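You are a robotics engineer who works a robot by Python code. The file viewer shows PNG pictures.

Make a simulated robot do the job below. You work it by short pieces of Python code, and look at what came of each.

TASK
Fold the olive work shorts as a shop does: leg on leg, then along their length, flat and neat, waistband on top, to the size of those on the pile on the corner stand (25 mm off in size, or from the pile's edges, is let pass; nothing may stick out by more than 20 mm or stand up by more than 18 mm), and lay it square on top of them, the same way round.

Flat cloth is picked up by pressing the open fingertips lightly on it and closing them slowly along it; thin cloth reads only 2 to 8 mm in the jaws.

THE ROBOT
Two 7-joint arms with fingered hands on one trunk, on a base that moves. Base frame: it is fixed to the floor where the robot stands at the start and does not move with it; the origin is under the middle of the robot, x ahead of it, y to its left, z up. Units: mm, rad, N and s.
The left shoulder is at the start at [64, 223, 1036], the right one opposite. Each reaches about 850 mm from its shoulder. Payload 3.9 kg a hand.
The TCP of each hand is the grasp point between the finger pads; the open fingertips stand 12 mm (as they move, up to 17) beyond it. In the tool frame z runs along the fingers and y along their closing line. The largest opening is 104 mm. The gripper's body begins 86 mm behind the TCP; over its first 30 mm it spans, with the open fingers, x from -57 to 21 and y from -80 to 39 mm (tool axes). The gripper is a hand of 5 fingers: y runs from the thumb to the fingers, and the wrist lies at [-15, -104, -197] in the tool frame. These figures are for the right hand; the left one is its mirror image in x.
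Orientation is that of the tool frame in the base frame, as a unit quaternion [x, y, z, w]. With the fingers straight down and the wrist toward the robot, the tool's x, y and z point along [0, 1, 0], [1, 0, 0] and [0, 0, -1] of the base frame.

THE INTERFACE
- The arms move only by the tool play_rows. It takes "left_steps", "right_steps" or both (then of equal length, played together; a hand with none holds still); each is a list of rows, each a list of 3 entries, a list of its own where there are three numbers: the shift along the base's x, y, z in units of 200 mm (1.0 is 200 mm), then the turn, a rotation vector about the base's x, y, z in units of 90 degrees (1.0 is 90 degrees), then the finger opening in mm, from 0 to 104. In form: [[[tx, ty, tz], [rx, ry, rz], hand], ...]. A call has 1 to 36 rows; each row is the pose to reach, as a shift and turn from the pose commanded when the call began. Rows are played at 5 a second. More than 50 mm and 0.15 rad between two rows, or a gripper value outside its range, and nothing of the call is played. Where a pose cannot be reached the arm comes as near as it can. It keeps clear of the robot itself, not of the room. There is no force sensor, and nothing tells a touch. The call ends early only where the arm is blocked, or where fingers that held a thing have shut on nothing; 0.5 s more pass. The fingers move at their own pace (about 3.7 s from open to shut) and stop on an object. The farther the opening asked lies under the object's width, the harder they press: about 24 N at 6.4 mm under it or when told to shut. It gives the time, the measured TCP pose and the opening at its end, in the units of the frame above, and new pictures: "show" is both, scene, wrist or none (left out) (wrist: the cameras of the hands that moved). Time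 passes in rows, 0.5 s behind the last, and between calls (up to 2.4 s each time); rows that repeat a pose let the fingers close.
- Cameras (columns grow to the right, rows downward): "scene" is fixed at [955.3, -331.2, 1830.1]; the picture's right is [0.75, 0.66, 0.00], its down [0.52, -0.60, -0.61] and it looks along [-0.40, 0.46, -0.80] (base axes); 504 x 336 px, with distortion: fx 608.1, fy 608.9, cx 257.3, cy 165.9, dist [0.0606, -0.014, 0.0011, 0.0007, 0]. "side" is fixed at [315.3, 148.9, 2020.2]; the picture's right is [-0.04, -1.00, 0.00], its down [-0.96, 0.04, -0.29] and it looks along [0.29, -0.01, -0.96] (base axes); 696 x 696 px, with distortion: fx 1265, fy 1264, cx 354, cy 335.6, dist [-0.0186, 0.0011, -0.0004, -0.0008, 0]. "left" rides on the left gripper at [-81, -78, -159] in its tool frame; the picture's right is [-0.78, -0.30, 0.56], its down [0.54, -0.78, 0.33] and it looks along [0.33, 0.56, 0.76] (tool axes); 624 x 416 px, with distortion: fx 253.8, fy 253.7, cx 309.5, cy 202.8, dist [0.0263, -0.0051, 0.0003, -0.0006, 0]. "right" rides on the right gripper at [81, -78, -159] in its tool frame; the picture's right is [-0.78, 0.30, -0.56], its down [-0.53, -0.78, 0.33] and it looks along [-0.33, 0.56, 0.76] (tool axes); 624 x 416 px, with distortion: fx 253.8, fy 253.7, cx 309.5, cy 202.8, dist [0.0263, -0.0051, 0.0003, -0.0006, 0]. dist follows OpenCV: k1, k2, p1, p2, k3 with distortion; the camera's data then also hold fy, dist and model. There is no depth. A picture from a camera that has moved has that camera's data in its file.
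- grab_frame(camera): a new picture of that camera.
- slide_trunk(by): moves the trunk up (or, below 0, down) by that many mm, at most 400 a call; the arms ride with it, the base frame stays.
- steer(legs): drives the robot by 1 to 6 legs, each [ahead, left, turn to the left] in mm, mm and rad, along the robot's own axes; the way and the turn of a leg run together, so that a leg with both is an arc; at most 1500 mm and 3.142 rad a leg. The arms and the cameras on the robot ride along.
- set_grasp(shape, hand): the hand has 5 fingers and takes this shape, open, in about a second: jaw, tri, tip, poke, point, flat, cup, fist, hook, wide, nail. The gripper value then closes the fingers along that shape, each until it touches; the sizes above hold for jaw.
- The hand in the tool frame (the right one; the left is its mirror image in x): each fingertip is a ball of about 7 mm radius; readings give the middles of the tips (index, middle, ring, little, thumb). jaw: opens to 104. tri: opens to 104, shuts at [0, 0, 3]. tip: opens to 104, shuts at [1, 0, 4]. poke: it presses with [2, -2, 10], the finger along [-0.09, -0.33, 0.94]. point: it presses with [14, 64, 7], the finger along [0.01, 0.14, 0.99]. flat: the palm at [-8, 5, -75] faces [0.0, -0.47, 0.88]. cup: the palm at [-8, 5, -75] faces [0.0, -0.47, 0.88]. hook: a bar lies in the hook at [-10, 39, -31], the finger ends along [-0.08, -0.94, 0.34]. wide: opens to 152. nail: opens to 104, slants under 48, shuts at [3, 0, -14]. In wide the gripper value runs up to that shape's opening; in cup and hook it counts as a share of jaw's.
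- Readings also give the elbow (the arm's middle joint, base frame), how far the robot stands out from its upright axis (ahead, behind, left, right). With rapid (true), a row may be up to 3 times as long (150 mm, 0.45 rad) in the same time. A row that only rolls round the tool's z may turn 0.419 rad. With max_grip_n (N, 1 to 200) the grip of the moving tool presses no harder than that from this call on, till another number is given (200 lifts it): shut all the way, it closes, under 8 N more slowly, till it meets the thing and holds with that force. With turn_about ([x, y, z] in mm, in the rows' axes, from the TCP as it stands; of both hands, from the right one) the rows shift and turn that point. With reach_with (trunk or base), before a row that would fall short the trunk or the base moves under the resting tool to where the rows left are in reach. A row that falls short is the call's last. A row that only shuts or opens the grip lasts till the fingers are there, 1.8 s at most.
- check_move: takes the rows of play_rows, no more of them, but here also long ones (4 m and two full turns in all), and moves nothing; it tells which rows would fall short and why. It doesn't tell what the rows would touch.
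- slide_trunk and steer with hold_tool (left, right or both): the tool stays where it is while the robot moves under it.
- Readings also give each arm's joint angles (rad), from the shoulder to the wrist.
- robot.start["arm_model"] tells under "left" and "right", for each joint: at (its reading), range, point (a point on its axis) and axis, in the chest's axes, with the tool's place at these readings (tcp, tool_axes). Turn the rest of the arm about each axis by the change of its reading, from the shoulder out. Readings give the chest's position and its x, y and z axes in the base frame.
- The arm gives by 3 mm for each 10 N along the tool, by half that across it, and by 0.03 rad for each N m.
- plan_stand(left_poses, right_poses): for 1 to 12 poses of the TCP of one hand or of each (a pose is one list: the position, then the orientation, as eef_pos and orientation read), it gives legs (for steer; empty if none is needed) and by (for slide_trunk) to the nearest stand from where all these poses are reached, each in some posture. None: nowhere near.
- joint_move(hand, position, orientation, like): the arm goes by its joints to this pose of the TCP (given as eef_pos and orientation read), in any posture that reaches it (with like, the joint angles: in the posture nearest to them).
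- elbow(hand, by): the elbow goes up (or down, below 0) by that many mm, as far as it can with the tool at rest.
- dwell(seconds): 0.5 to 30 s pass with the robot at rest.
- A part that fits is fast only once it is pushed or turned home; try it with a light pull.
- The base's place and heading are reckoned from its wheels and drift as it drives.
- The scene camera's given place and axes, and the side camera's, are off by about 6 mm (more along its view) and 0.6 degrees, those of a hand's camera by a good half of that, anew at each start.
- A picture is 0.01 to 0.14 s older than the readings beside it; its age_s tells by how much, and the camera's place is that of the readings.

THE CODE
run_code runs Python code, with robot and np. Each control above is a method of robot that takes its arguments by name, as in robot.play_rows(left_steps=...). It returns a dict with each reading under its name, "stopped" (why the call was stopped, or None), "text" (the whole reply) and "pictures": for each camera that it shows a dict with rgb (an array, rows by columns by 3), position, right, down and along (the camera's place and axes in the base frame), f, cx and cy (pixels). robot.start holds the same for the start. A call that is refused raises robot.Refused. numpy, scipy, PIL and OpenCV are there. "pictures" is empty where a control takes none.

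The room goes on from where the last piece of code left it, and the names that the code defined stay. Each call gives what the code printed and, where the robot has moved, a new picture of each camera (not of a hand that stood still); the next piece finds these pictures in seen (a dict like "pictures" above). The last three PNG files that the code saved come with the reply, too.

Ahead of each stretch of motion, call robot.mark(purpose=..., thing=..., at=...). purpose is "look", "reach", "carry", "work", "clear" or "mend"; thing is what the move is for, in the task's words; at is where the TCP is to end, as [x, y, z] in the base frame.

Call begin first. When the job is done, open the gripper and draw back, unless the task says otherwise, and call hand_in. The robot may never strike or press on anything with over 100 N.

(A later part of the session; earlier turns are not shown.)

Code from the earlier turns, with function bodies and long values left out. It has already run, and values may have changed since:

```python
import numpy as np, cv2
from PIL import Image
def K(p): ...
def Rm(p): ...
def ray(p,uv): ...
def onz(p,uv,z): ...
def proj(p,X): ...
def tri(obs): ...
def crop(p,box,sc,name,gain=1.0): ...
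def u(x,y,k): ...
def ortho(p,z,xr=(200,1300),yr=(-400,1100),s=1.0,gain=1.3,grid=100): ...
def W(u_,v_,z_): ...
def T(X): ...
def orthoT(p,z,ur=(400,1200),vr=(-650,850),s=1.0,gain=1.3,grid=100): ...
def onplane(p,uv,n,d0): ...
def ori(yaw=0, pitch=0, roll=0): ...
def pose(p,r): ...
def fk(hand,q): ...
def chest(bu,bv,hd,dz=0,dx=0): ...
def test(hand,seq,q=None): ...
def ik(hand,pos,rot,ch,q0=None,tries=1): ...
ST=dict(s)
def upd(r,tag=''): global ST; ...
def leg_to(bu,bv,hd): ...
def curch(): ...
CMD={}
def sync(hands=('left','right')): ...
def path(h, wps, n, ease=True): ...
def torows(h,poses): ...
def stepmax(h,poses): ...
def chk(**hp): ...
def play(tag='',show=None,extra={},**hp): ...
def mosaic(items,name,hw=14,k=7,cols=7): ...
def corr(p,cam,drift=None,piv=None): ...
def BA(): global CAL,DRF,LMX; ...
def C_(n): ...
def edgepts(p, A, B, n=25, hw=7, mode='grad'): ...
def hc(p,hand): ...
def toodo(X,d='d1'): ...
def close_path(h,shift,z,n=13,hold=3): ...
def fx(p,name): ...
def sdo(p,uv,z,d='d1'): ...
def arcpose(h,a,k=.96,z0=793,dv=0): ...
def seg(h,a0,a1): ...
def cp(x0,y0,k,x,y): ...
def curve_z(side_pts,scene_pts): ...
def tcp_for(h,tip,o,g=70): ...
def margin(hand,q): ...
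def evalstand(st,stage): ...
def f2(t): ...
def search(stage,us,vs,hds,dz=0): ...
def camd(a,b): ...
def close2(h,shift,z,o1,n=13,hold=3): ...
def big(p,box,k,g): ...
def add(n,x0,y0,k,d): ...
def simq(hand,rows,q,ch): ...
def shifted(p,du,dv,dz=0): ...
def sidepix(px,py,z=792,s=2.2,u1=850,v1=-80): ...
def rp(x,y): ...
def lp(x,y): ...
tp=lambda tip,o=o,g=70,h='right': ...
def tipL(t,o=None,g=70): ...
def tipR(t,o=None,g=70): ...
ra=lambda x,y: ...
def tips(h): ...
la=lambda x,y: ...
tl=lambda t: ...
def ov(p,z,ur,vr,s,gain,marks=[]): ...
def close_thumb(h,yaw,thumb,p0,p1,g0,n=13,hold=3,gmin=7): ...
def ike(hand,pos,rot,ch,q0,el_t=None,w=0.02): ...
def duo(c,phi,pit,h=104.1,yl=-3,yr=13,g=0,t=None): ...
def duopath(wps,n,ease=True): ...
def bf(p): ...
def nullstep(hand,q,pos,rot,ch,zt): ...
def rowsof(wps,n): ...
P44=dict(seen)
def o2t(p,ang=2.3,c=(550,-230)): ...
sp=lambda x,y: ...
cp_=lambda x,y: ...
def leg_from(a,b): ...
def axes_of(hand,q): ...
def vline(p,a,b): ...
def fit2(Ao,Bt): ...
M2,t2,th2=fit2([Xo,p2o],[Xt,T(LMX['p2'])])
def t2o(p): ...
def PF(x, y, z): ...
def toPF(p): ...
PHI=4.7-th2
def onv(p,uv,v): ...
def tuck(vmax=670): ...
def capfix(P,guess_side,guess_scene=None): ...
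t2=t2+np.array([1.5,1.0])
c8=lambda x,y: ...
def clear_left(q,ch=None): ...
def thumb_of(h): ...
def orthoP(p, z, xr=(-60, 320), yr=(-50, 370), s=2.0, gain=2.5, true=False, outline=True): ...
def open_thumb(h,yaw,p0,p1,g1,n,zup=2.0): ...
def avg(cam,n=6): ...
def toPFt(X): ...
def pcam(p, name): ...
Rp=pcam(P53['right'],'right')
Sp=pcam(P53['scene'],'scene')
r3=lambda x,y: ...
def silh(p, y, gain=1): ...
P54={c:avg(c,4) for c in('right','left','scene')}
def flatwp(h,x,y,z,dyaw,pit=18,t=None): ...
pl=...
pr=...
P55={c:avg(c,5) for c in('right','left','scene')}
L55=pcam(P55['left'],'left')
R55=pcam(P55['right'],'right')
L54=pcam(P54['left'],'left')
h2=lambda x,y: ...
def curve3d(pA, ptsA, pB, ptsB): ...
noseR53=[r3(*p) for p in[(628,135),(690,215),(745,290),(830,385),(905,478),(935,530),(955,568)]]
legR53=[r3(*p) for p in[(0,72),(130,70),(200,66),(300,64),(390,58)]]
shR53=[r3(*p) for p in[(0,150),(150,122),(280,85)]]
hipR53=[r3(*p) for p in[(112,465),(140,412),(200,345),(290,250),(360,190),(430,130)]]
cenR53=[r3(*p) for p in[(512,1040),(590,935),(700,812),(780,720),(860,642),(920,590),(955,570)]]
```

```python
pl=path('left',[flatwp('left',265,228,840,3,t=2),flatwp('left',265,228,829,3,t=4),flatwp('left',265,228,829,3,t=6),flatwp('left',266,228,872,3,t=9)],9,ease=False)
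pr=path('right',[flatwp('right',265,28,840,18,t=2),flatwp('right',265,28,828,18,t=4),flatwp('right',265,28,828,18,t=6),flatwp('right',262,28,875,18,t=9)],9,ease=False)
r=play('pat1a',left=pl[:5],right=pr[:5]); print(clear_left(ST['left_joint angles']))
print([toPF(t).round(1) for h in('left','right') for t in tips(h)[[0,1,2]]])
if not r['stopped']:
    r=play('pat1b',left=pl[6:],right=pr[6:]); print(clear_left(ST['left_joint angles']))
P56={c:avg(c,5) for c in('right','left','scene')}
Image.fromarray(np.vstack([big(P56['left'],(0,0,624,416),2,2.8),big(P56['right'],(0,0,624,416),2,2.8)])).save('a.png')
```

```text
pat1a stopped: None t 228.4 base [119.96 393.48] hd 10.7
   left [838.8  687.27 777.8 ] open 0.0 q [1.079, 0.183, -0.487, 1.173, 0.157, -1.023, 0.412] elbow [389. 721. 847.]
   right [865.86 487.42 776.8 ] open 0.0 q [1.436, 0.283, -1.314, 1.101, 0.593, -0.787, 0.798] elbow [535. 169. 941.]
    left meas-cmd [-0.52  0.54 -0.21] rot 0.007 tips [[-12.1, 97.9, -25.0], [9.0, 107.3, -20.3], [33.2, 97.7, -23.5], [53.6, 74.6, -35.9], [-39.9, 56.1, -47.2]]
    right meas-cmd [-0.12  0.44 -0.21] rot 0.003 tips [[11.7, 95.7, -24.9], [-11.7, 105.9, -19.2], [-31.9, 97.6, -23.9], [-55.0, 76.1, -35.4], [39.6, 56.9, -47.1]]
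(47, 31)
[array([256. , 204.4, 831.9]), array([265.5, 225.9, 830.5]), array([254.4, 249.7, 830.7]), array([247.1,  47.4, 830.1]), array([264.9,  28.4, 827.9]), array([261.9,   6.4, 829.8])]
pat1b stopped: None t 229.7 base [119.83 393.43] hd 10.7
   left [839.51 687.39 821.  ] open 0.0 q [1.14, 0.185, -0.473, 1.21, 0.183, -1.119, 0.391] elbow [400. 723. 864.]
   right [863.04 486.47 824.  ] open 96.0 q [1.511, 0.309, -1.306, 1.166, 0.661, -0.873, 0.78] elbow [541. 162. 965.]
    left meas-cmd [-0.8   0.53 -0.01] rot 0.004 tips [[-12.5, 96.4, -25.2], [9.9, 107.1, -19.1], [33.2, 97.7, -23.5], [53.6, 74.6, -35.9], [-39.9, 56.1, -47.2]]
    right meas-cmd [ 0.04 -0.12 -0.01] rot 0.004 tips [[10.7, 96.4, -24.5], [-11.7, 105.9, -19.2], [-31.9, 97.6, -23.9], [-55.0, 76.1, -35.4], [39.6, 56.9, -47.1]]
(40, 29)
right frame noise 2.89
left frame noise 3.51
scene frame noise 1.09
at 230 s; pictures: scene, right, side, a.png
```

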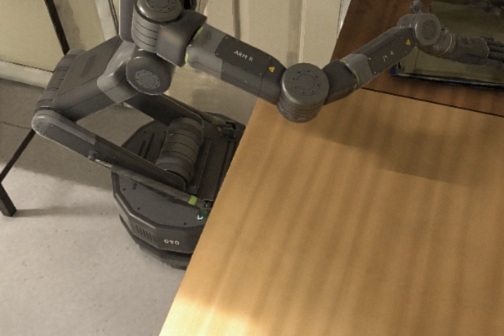

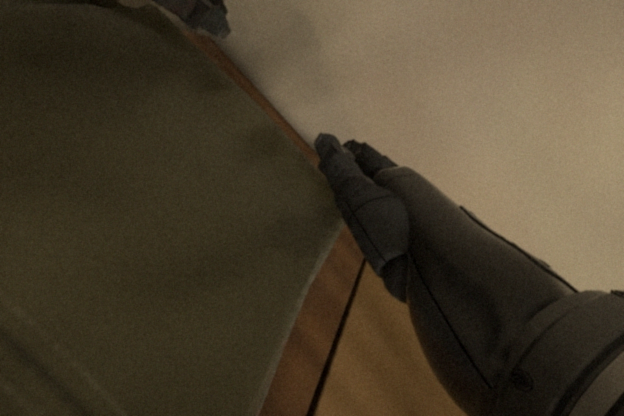

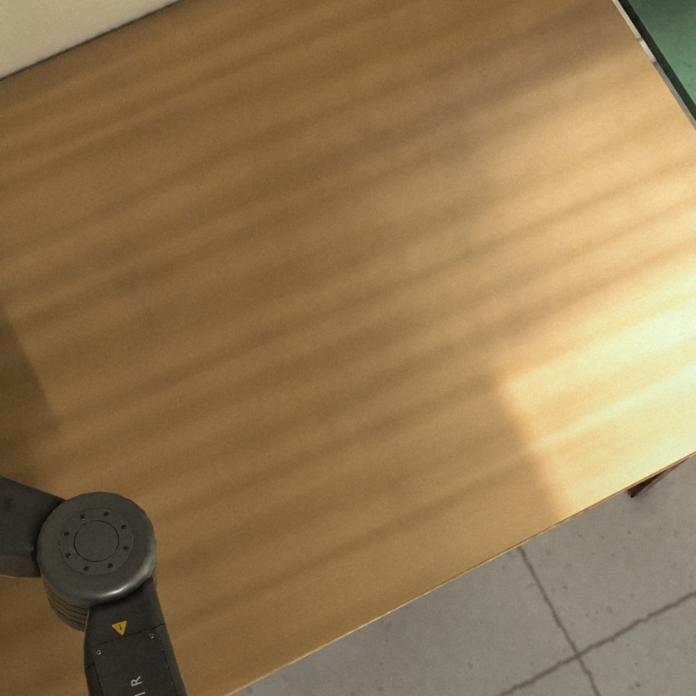

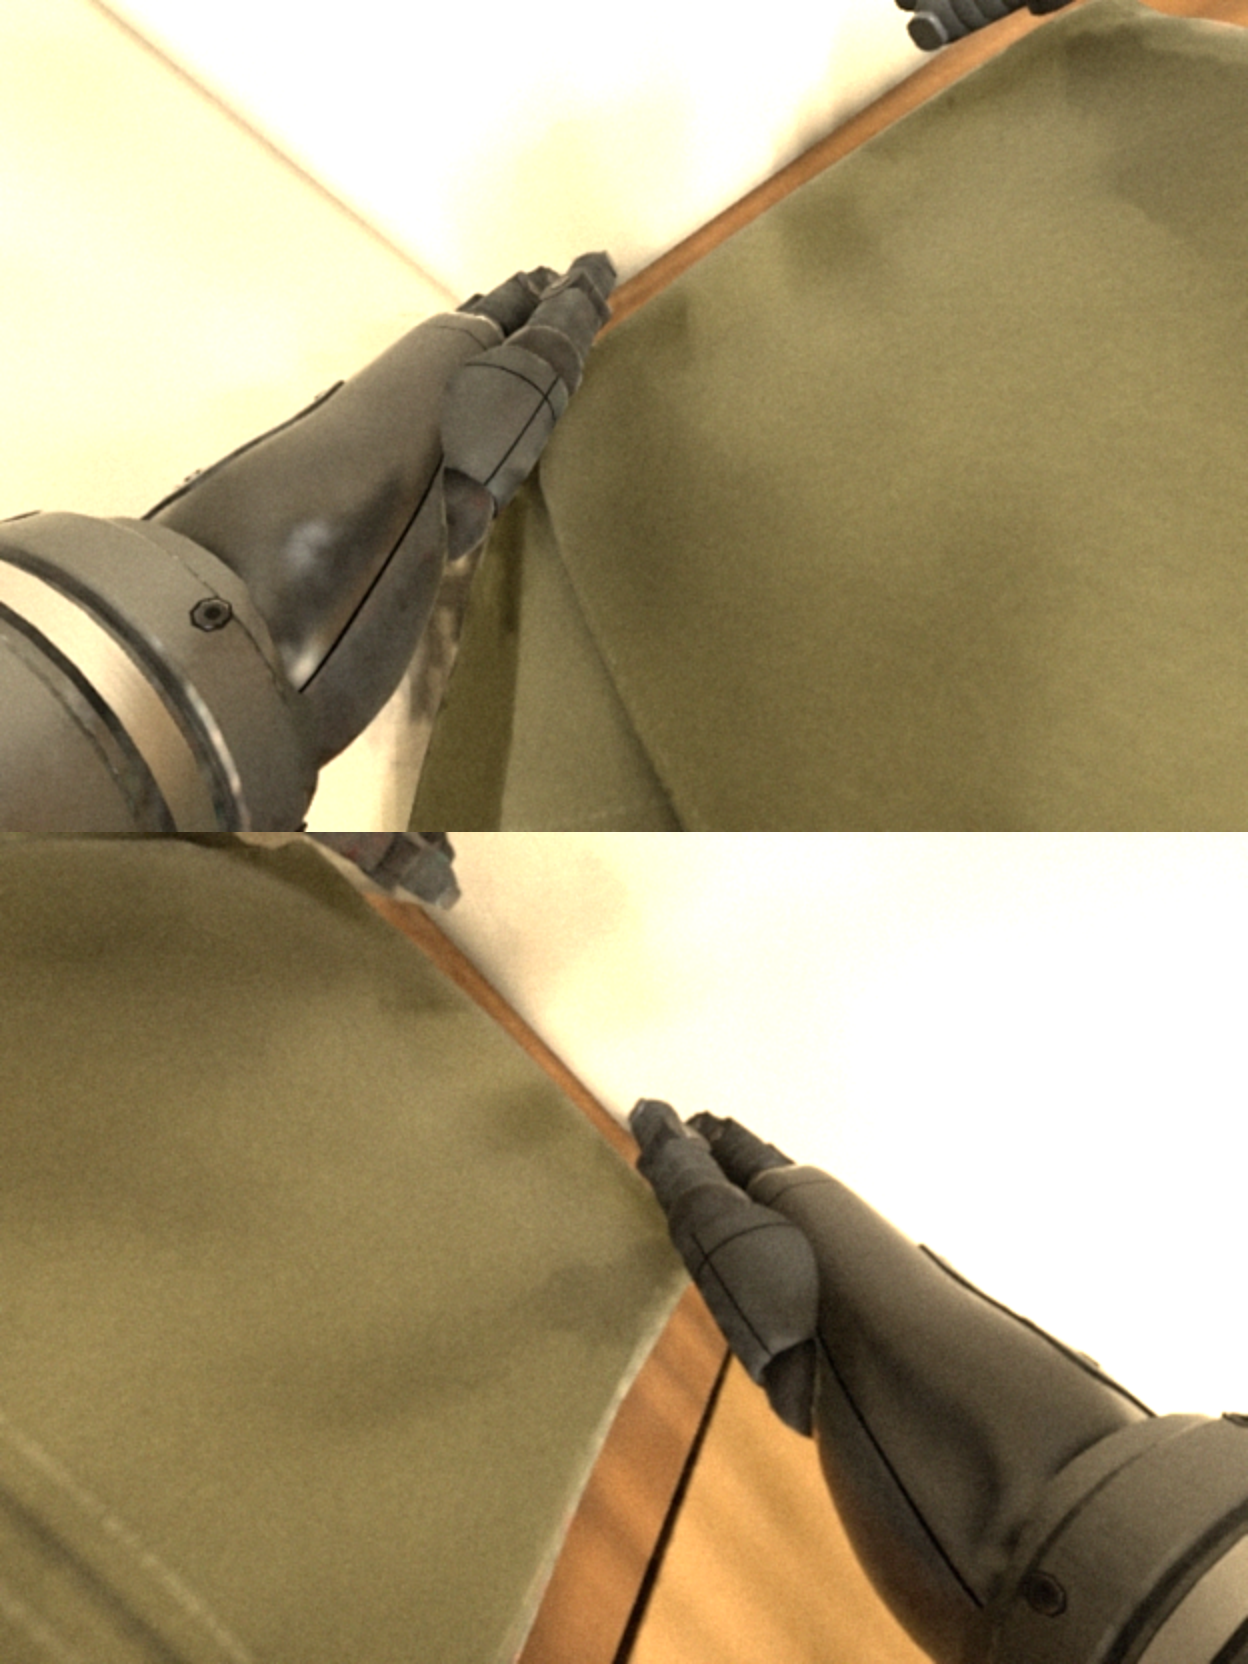

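```python
R56=pcam(P56['right'],'right'); S54=pcam(P54['scene'],'scene')
a=big(P56['right'],(0,0,200,50),6,4.0)
s_=P54['scene']['rgb'][0:40,400:504]; s_=np.clip((s_-np.array([40,38,20]))*5.0,0,255).astype(np.uint8); s_=np.array(Image.fromarray(s_).resize((1200,462),Image.BICUBIC))
Image.fromarray(np.vstack([a,s_])).save('a.png')
for z in(820,830,840,850):
    X=np.array([onz(Rp,p,z) for p in hipR53]); print(z,'scene',((proj(S54,X)+.5-[400,0])*1200/104).round().tolist(),'R56',((proj(R56,X)+.5)*6).round().tolist())
```

```text
820 scene [[278.0, 229.0], [348.0, 207.0], [466.0, 187.0], [661.0, 157.0], [819.0, 141.0], [999.0, 124.0]] R56 [[-1564.0, 633.0], [-1233.0, 447.0], [-700.0, 293.0], [-91.0, 153.0], [256.0, 106.0], [536.0, 69.0]]
830 scene [[283.0, 206.0], [352.0, 185.0], [466.0, 165.0], [655.0, 136.0], [809.0, 121.0], [984.0, 104.0]] R56 [[-1611.0, 551.0], [-1272.0, 366.0], [-720.0, 220.0], [-94.0, 94.0], [260.0, 56.0], [544.0, 26.0]]
840 scene [[288.0, 183.0], [355.0, 162.0], [466.0, 144.0], [650.0, 116.0], [799.0, 101.0], [970.0, 84.0]] R56 [[-1659.0, 457.0], [-1314.0, 273.0], [-743.0, 138.0], [-97.0, 28.0], [265.0, -1.0], [553.0, -21.0]]
850 scene [[294.0, 160.0], [358.0, 140.0], [466.0, 121.0], [645.0, 94.0], [790.0, 80.0], [955.0, 64.0]] R56 [[-1707.0, 350.0], [-1360.0, 166.0], [-769.0, 43.0], [-100.0, -48.0], [270.0, -64.0], [562.0, -75.0]]
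at 230 s; pictures: a.png
```

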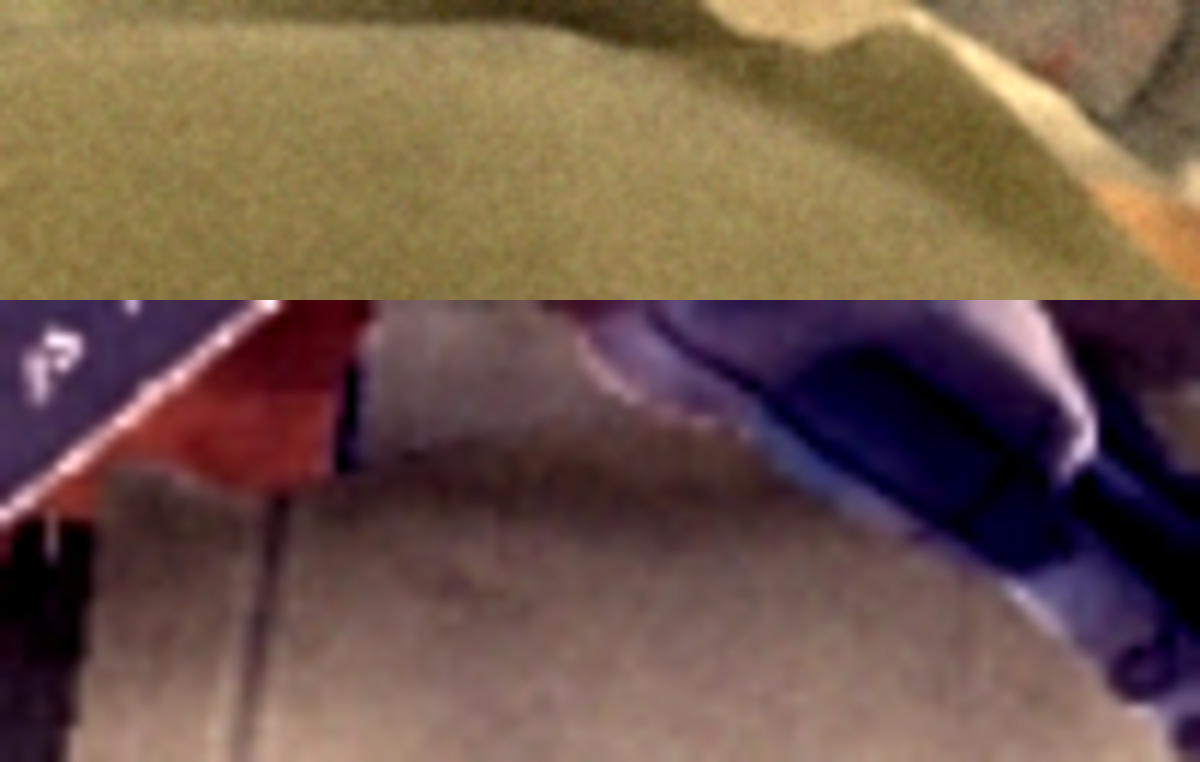

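```python
def pat(h,x,y,z,dyaw,pit,t0,up=862,tm=3,dy=0):
    return [flatwp(h,x,y-dy,up,dyaw,pit,t0+tm),flatwp(h,x,y,z,dyaw,pit,t0+tm+3),flatwp(h,x,y,z,dyaw,pit,t0+tm+4),flatwp(h,x,y,up,dyaw,pit,t0+tm+6)]
pl=path('left',pat('left',190,250,828,12,21,0,868,4,dy=4)+pat('left',140,272,826,14,21,10,865,3,dy=6),19,ease=False)
pr=path('right',pat('right',263,95,826,25,19,0,868,4)+pat('right',263,160,826,34,19,10,865,3),19,ease=False)
print([camd(a,b) for a,b in zip(pl,pr)])
for h,p in(('left',pl),('right',pr)): print(h,[(round(e),el.round().tolist(),round(q[3],2)) for e,q,el in simq(h,p,ST[h+'_joint angles'],curch())][::3])
FT=np.array([[-12,96,-24.5],[11.7,106,-19.2],[32,97.6,-23.9],[55,76,-35.4],[-39.6,57,-47],[61,0,-80],[15,-104,-197]])
print('left max y',np.max([[toPF(T(p+o.apply(f)))[1] for f in FT] for p,o,g in pl],0).round())
c=chk(left=pl,right=pr)
```

```text
[55, 42, 41, 42, 43, 43, 44, 44, 44, 44, 52, 71, 84, 85, 85, 85, 85, 85, 85]
left [(0, [386.0, 728.0, 844.0], np.float64(1.35)), (0, [356.0, 728.0, 812.0], np.float64(1.58)), (0, [341.0, 728.0, 798.0], np.float64(1.54)), (0, [355.0, 731.0, 812.0], np.float64(1.58)), (0, [322.0, 743.0, 791.0], np.float64(1.8)), (0, [303.0, 745.0, 779.0], np.float64(1.76)), (0, [320.0, 747.0, 791.0], np.float64(1.8))]
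right [(0, [544.0, 180.0, 964.0], np.float64(1.1)), (0, [543.0, 206.0, 962.0], np.float64(0.99)), (0, [537.0, 211.0, 942.0], np.float64(0.94)), (0, [543.0, 206.0, 962.0], np.float64(0.99)), (0, [536.0, 257.0, 968.0], np.float64(0.74)), (0, [530.0, 265.0, 951.0], np.float64(0.67)), (0, [536.0, 257.0, 968.0], np.float64(0.74))]
left max y [246. 272. 290. 306. 209. 292. 216.]
{'left': (np.float64(27.6), 0.041), 'right': (np.float64(27.6), 0.052)}
every row is in reach
left fingertips at the last pose, as now bent (base frame): [[445.0, 975.0, 867.0], [438.0, 999.0, 865.0], [415.0, 1009.0, 866.0], [382.0, 1006.0, 870.0], [433.0, 924.0, 873.0]]
right fingertips at the last pose, as now bent (base frame): [[574.0, 969.0, 866.0], [599.0, 969.0, 865.0], [614.0, 951.0, 867.0], [624.0, 920.0, 871.0], [529.0, 941.0, 875.0]]
at 230 s; pictures: scene, side
```

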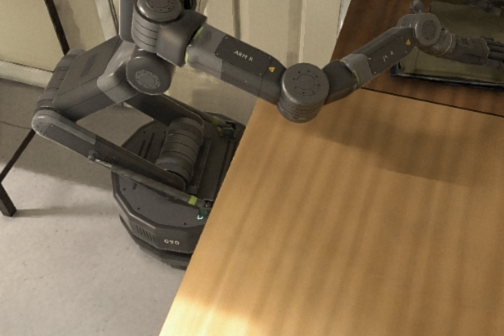

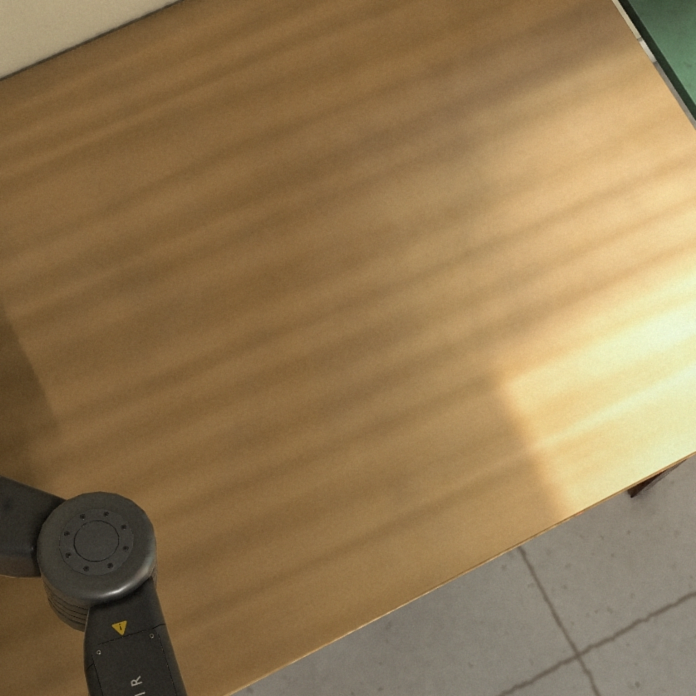

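```python
tuck(680)
pl=path('left',pat('left',190,250,828,4,21,0,868,4,dy=4)+pat('left',140,272,826,10,21,10,865,3,dy=6),19,ease=False)
pr=path('right',pat('right',263,95,826,30,19,0,868,4)+pat('right',263,160,826,35,19,10,865,3),19,ease=False)
cd=[camd(a,b) for a,b in zip(pl,pr)]; print(cd)
s=simq('left',pl,ST['left_joint angles'],curch()); print([el.round().tolist() for e,q,el in s][::3])
print('left max y',np.max([[toPF(T(p+o.apply(f)))[1] for f in FT] for p,o,g in pl],0).round())
if min(cd)>62:
    robot.mark(purpose='work',thing='pat the olive work shorts flat',at=pr[15][0].tolist())
    r=play('pat2',left=pl[:10],right=pr[:10]); print(clear_left(ST['left_joint angles']))
    if not r['stopped'] and T(ST['left_elbow'])[1]<728:
        r=play('pat3',left=pl[10:],right=pr[10:]); print(clear_left(ST['left_joint angles']))
```

```text
tuck by -18 -> [407. 650. 846.]
tuck stopped: None t 230.6 base [119.92 393.39] hd 10.7
   left [839.27 686.84 820.9 ] open 0.0 q [1.091, 0.059, -0.26, 1.21, 0.054, -1.136, 0.23] elbow [401. 687. 850.]
   right [862.83 486.23 824.2 ] open 96.0 q [1.511, 0.309, -1.306, 1.168, 0.661, -0.873, 0.78] elbow [541. 162. 965.]
[70, 72, 81, 90, 91, 92, 93, 93, 93, 93, 89, 92, 97, 99, 99, 99, 99, 99, 99]
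[[385.0, 692.0, 828.0], [346.0, 700.0, 792.0], [329.0, 700.0, 779.0], [345.0, 703.0, 792.0], [316.0, 695.0, 769.0], [295.0, 696.0, 757.0], [314.0, 699.0, 769.0]]
left max y [247. 272. 291. 309. 212. 301. 239.]
pat2 stopped: None t 233.3 base [119.83 393.43] hd 10.7
   left [764.49 698.02 812.  ] open 0.0 q [0.881, 0.255, -0.367, 1.62, 0.11, -1.234, 0.394] elbow [341. 738. 805.]
   right [863.85 535.77 814.8 ] open 0.0 q [1.518, 0.204, -1.319, 0.979, 0.883, -0.682, 0.456] elbow [542. 196. 966.]
    left meas-cmd [-0.84  0.37 -0.12] rot 0.005 tips [[-12.5, 96.4, -25.2], [9.9, 107.1, -19.1], [33.2, 97.7, -23.5], [53.6, 74.6, -35.9], [-39.9, 56.1, -47.2]]
    right meas-cmd [-0.12  0.37 -0.57] rot 0.009 tips [[12.0, 95.7, -25.0], [-11.7, 105.9, -19.2], [-31.9, 97.6, -23.9], [-55.0, 76.1, -35.4], [39.6, 56.9, -47.1]]
(61, 15)
at 233 s; pictures: scene, right, left, side
```

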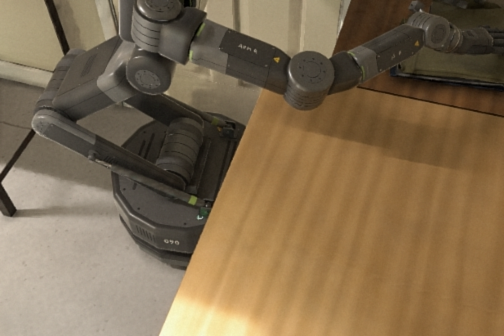

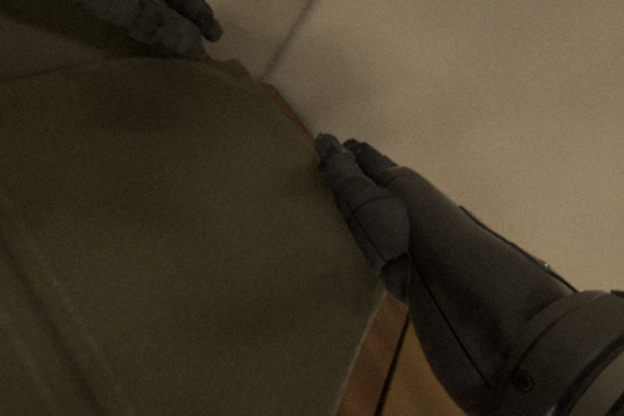

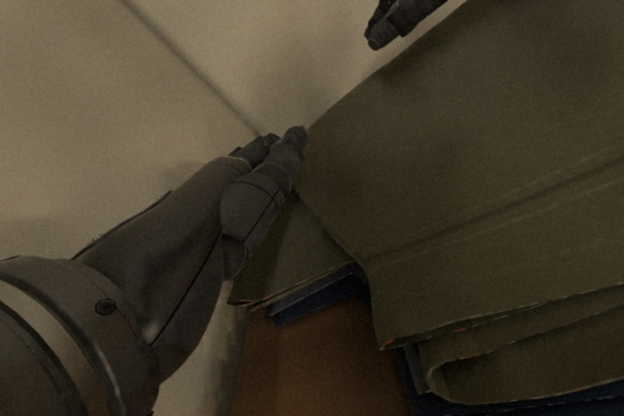

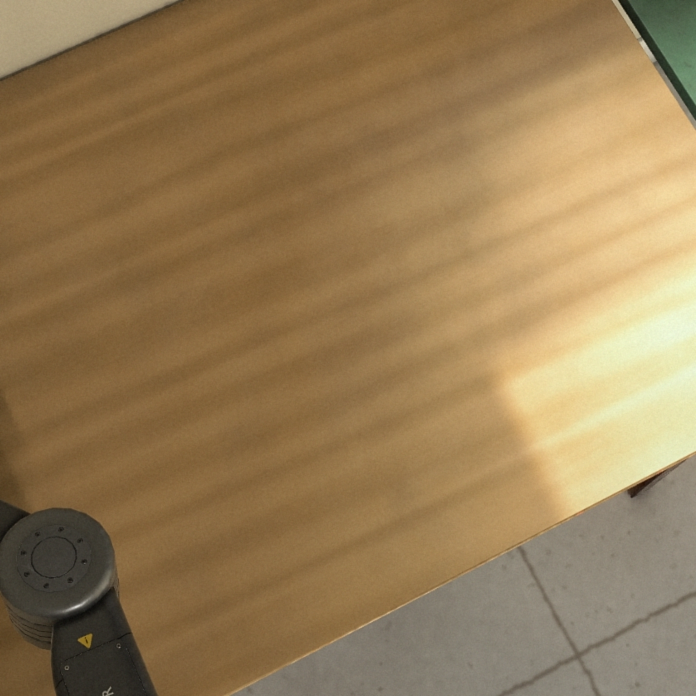

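```python
P57={c:avg(c,6) for c in('right','left','scene')}
crop(P57['left'],(200,110,624,416),3,'a.png',3.2)
crop(P57['right'],(0,0,330,200),4,'b.png',3.6)
L57=pcam(P57['left'],'left'); R57=pcam(P57['right'],'right'); print(L57['position'].round(),R57['position'].round())
```

```text
right frame noise 4.44
left frame noise 3.4
scene frame noise 1.12
[-31. 143. 935.] [ 29.  74. 939.]
at 233 s; pictures: a.png, b.png
```

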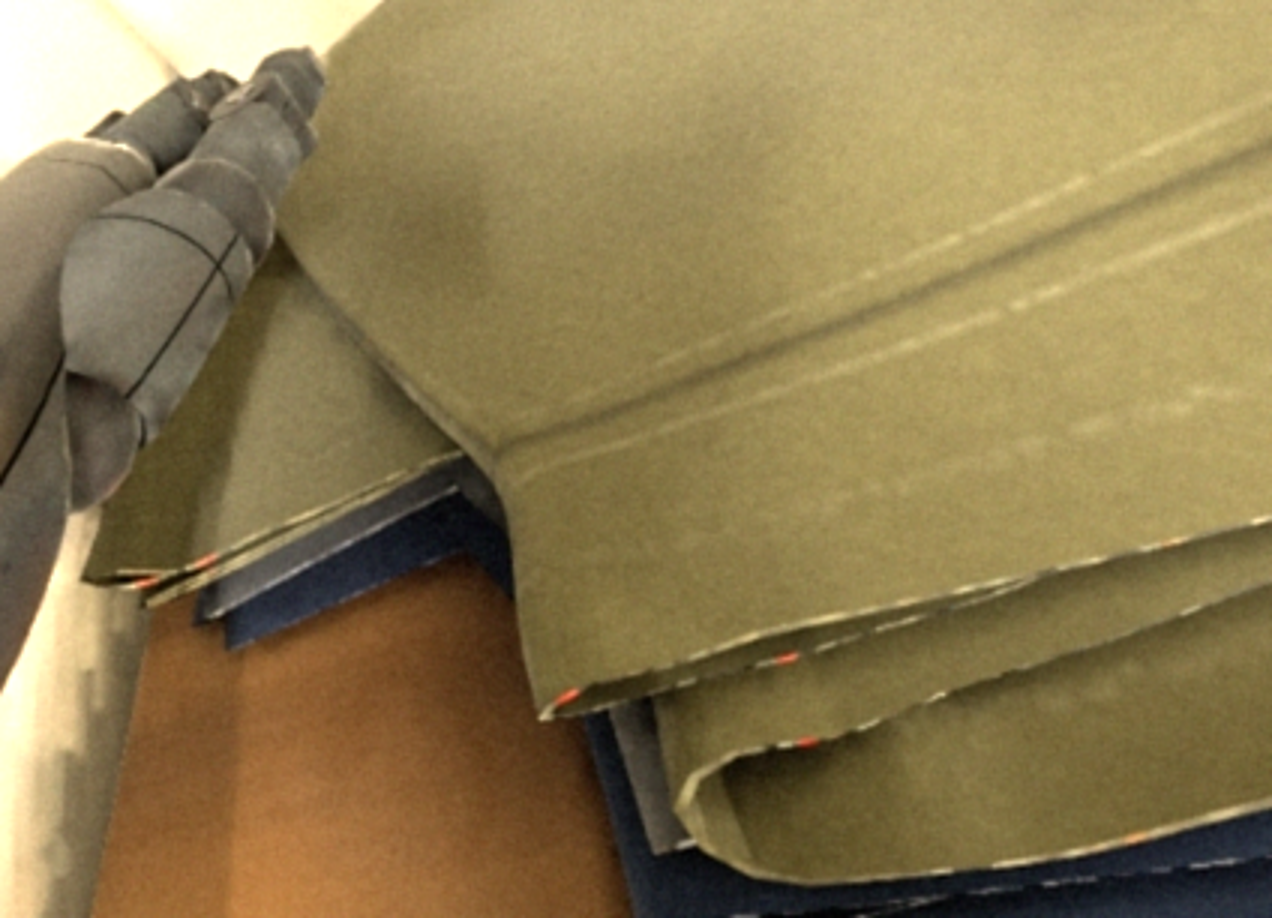

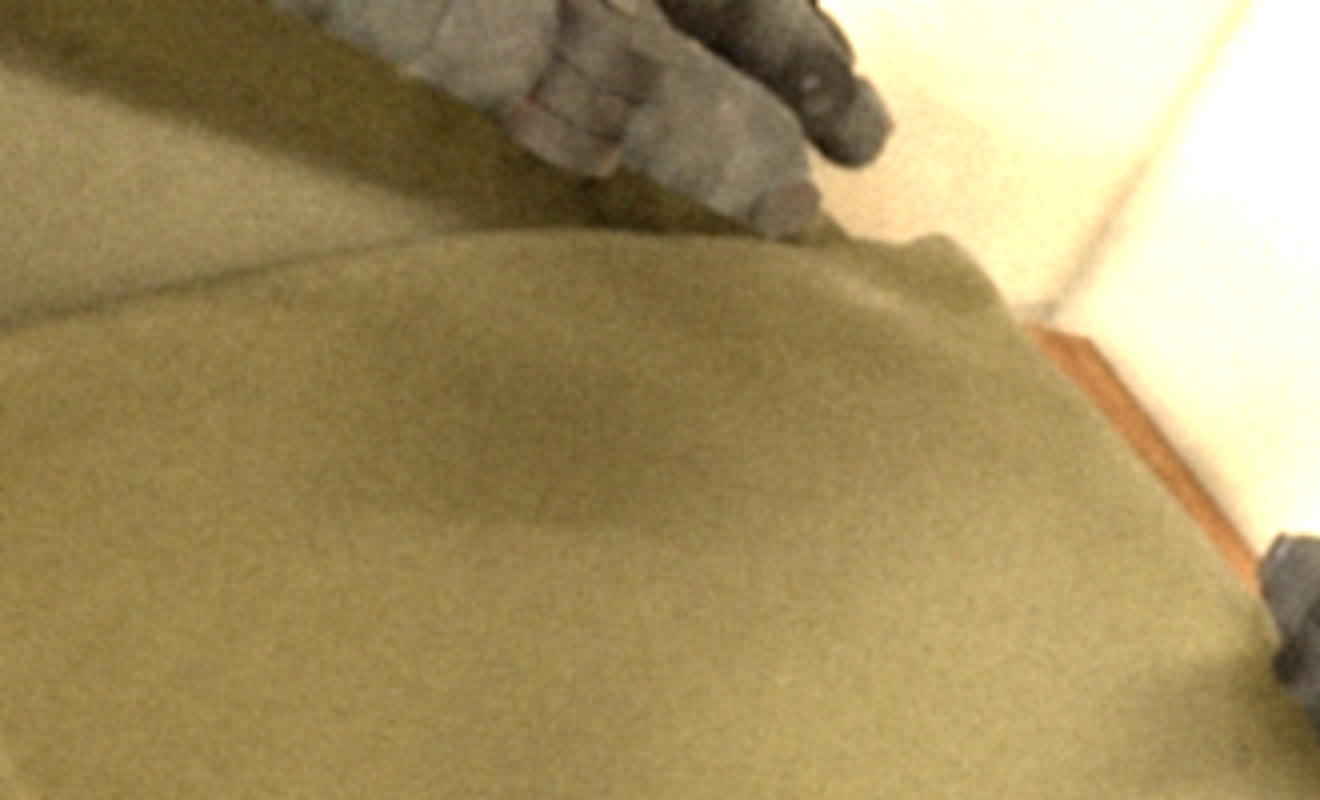

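```python
l3=lambda x,y:(200+(x+.5)/3-.5,110+(y+.5)/3-.5)
def onx(p,uv,x): o=p['position']; d=ray(p,uv)[0]; return (o+d*(x-o[0])/d[0]).round(1)
for nm,px,xs in [('top leg corner',(83,580),(60,66,72)),('bottom leg corner',(145,603),(60,66,72)),('hem bend',(215,560),(60,63)),('hem inner',(455,455),(60,63)),('grey hem',(215,615),(63,67)),('grey hem2',(455,487),(63,67)),('top waist corner',(541,717),(8.5,)),('loop side',(680,810),(-3,1)),('loop top',(740,752),(1,)),('low edge',(830,883),(-8,)),('low edge2',(1260,805),(-8,)),('top edge2',(1260,520),(10,)),('grey waist corner',(655,852),(0,))]:
    print(nm,[onx(L57,l3(*px),x).tolist() for x in xs])
print('seam outer',tri([(L57,l3(497,447)),(Rp,r3(112,465))]),tri([(L57,l3(497,447)),(Sp,c8(435,133))]))
print('top corner',tri([(L57,l3(541,717)),(Sp,c8(310,117))]))
print('grey corner',tri([(L57,l3(655,852)),(pcam(P44['scene'],'scene'),c8(265,180))]))
print('grey hem corner',tri([(L57,l3(212,617)),(pcam(P44['scene'],'scene'),c8(490,28))]))
```

```text
top leg corner [[60.0, 284.9, 843.2], [66.0, 294.2, 837.2], [72.0, 303.6, 831.1]]
bottom leg corner [[60.0, 282.4, 827.1], [66.0, 291.6, 820.0], [72.0, 300.8, 812.9]]
hem bend [[60.0, 257.6, 829.4], [63.0, 261.4, 825.9]]
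hem inner [[60.0, 197.6, 825.3], [63.0, 199.4, 821.7]]
grey hem [[63.0, 278.9, 808.1], [67.0, 284.7, 802.7]]
grey hem2 [[63.0, 205.2, 812.8], [67.0, 207.8, 807.6]]
top waist corner [[8.5, 187.9, 835.1]]
loop side [[-3.0, 175.7, 831.0], [1.0, 180.4, 816.2]]
loop top [[1.0, 167.3, 830.3]]
low edge [[-8.0, 167.3, 813.8]]
low edge2 [[-8.0, 128.4, 813.2]]
top edge2 [[10.0, 114.0, 825.9]]
grey waist corner [[0.0, 189.0, 805.6]]
seam outer (array([ 48.26, 183.58, 836.25]), [0.6, 0.6]) (array([ 47.81, 183.76, 836.02]), [0.8, 0.8])
top corner (array([  9.36, 189.18, 831.54]), [0.5, 0.5])
grey corner (array([ -0.04, 189.18, 804.81]), [0.2, 0.2])
grey hem corner (array([ 66.55, 285.2 , 802.49]), [0.5, 0.5])
at 233 s; pictures: none, as the robot has not moved
```

```python
pl=path('left',pat('left',145,271,824,10,21,0,862,3,dy=6)+pat('left',100,274,823.5,12,21,9,862,3,dy=7)+[flatwp('left',128,198,862,8,22,22)],22,ease=False)
pr=path('right',pat('right',263,160,825,35,19,0,865,3)+[flatwp('right',150,50,875,32,15,15),flatwp('right',26,4,856,28,12,22)],22,ease=False)
cd=[camd(a,b) for a,b in zip(pl,pr)]; print(cd)
for h,p in(('left',pl),('right',pr)): print(h,[(round(e),el.round().tolist(),round(q[1],2),round(q[3],2)) for e,q,el in simq(h,p,ST[h+'_joint angles'],curch())][::3])
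print('left max y',np.max([[toPF(T(p+o.apply(f)))[1] for f in FT] for p,o,g in pl],0).round())
c=chk(left=pl,right=pr)
print('door',[M2@np.array([300,v])+t2 for v in(750,795)])
```

```text
[88, 91, 93, 94, 94, 94, 94, 94, 94, 100, 108, 109, 112, 129, 144, 150, 149, 151, 157, 155, 152, 152]
left [(0, [330.0, 738.0, 795.0], np.float64(0.26), np.float64(1.7)), (0, [310.0, 735.0, 779.0], np.float64(0.27), np.float64(1.78)), (0, [297.0, 735.0, 771.0], np.float64(0.27), np.float64(1.75)), (0, [308.0, 737.0, 779.0], np.float64(0.27), np.float64(1.83)), (0, [283.0, 736.0, 764.0], np.float64(0.28), np.float64(1.96)), (0, [267.0, 737.0, 757.0], np.float64(0.3), np.float64(1.92)), (0, [289.0, 738.0, 768.0], np.float64(0.29), np.float64(1.96)), (0, [319.0, 704.0, 773.0], np.float64(0.17), np.float64(1.84))]
right [(0, [541.0, 225.0, 967.0], np.float64(0.12), np.float64(0.87)), (0, [534.0, 259.0, 965.0], np.float64(0.01), np.float64(0.7)), (0, [529.0, 265.0, 952.0], np.float64(-0.01), np.float64(0.65)), (0, [539.0, 244.0, 971.0], np.float64(0.06), np.float64(0.8)), (0, [539.0, 141.0, 960.0], np.float64(0.37), np.float64(1.35)), (0, [521.0, 73.0, 956.0], np.float64(0.58), np.float64(1.71)), (0, [504.0, 38.0, 952.0], np.float64(0.7), np.float64(1.95)), (0, [493.0, 22.0, 944.0], np.float64(0.75), np.float64(2.15))]
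left max y [249. 274. 292. 310. 213. 300. 235.]
{'left': (np.float64(29.2), 0.035), 'right': (np.float64(35.6), 0.029)}
every row is in reach
left fingertips at the last pose, as now bent (base frame): [[471.0, 905.0, 863.0], [466.0, 930.0, 862.0], [444.0, 942.0, 863.0], [411.0, 942.0, 866.0], [453.0, 855.0, 869.0]]
right fingertips at the last pose, as now bent (base frame): [[451.0, 716.0, 860.0], [477.0, 713.0, 856.0], [490.0, 694.0, 859.0], [497.0, 662.0, 866.0], [405.0, 694.0, 873.0]]
door [array([336.82, 741.37]), array([338.41, 786.34])]
at 233 s; pictures: scene, side
```

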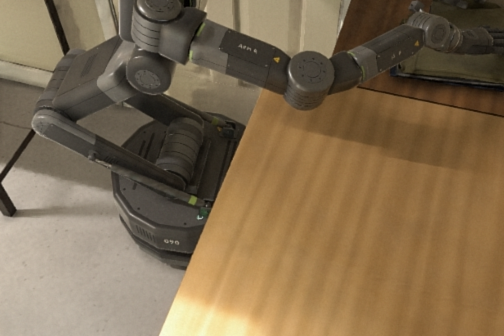

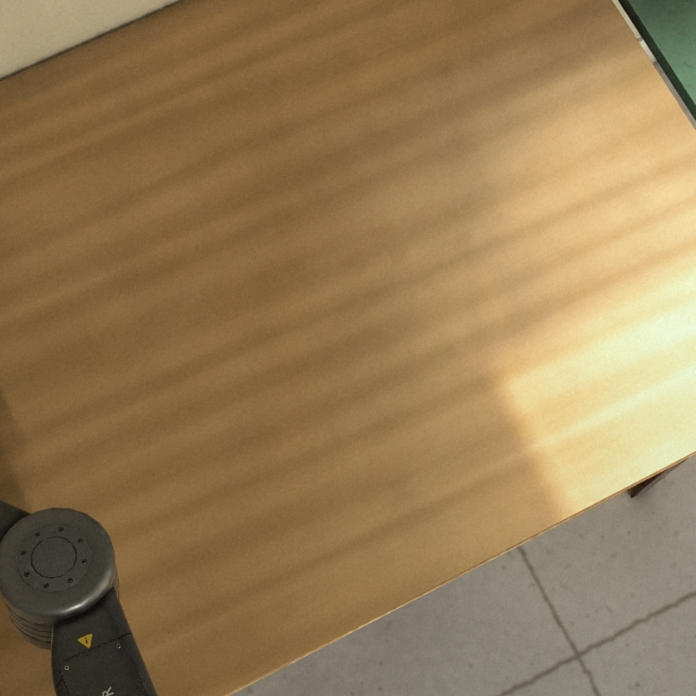

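```python
r=play('pat3',left=pl[:9],right=pr[:9]); print(clear_left(ST['left_joint angles']))
if not r['stopped']:
    if T(ST['left_elbow'])[1]>745: tuck(700)
    r=play('pat4',left=pl[9:],right=pr[9:]); print(clear_left(ST['left_joint angles']))
P58={c:avg(c,6) for c in('right','left','scene')}
crop(P58['left'],(200,60,624,416),3,'a.png',3.0)
crop(P58['right'],(0,0,420,330),3,'b.png',3.0)
```

```text
pat3 stopped: None t 236.0 base [119.83 393.43] hd 10.7
   left [720.45 704.38 806.2 ] open 0.0 q [0.773, 0.281, -0.358, 1.801, 0.01, -1.342, 0.494] elbow [312. 741. 784.]
   right [859.58 593.94 812.4 ] open 96.0 q [1.541, 0.026, -1.312, 0.74, 1.037, -0.609, 0.243] elbow [535. 254. 972.]
    left meas-cmd [-0.99  0.87  0.08] rot 0.002 tips [[-12.5, 96.4, -25.2], [9.9, 107.1, -19.1], [33.2, 97.7, -23.5], [53.6, 74.6, -35.9], [-40.6, 56.7, -46.6]]
    right meas-cmd [-0.26  1.1   0.03] rot 0.004 tips [[11.6, 95.7, -23.7], [-11.7, 105.9, -19.2], [-31.9, 97.6, -23.9], [-55.0, 76.1, -35.4], [39.6, 56.9, -47.1]]
(72, 10)
pat4 stopped: None t 239.9 base [119.83 393.43] hd 10.7
   left [713.96 632.57 804.3 ] open 0.0 q [0.789, 0.223, -0.522, 1.841, -0.091, -1.401, 0.614] elbow [321. 721. 782.]
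   right [634.37 414.17 815.  ] open 96.0 q [1.388, 0.757, -1.321, 2.155, 0.639, -1.197, 1.011] elbow [492.  21. 951.]
    left meas-cmd [ 0.12  0.43 -0.23] rot 0.007 tips [[-12.5, 96.4, -25.2], [9.9, 107.1, -19.1], [33.2, 97.7, -23.5], [53.6, 74.6, -35.9], [-40.6, 56.7, -46.6]]
    right meas-cmd [-0.28  0.39 -0.2 ] rot 0.006 tips [[11.6, 95.7, -23.7], [-11.7, 105.9, -19.2], [-31.9, 97.6, -23.9], [-55.0, 76.1, -35.4], [39.6, 56.9, -47.1]]
(76, 32)
right frame noise 3.58
left frame noise 2.62
scene frame noise 1.12
at 240 s; pictures: scene, right, left, side, a.png, b.png
```

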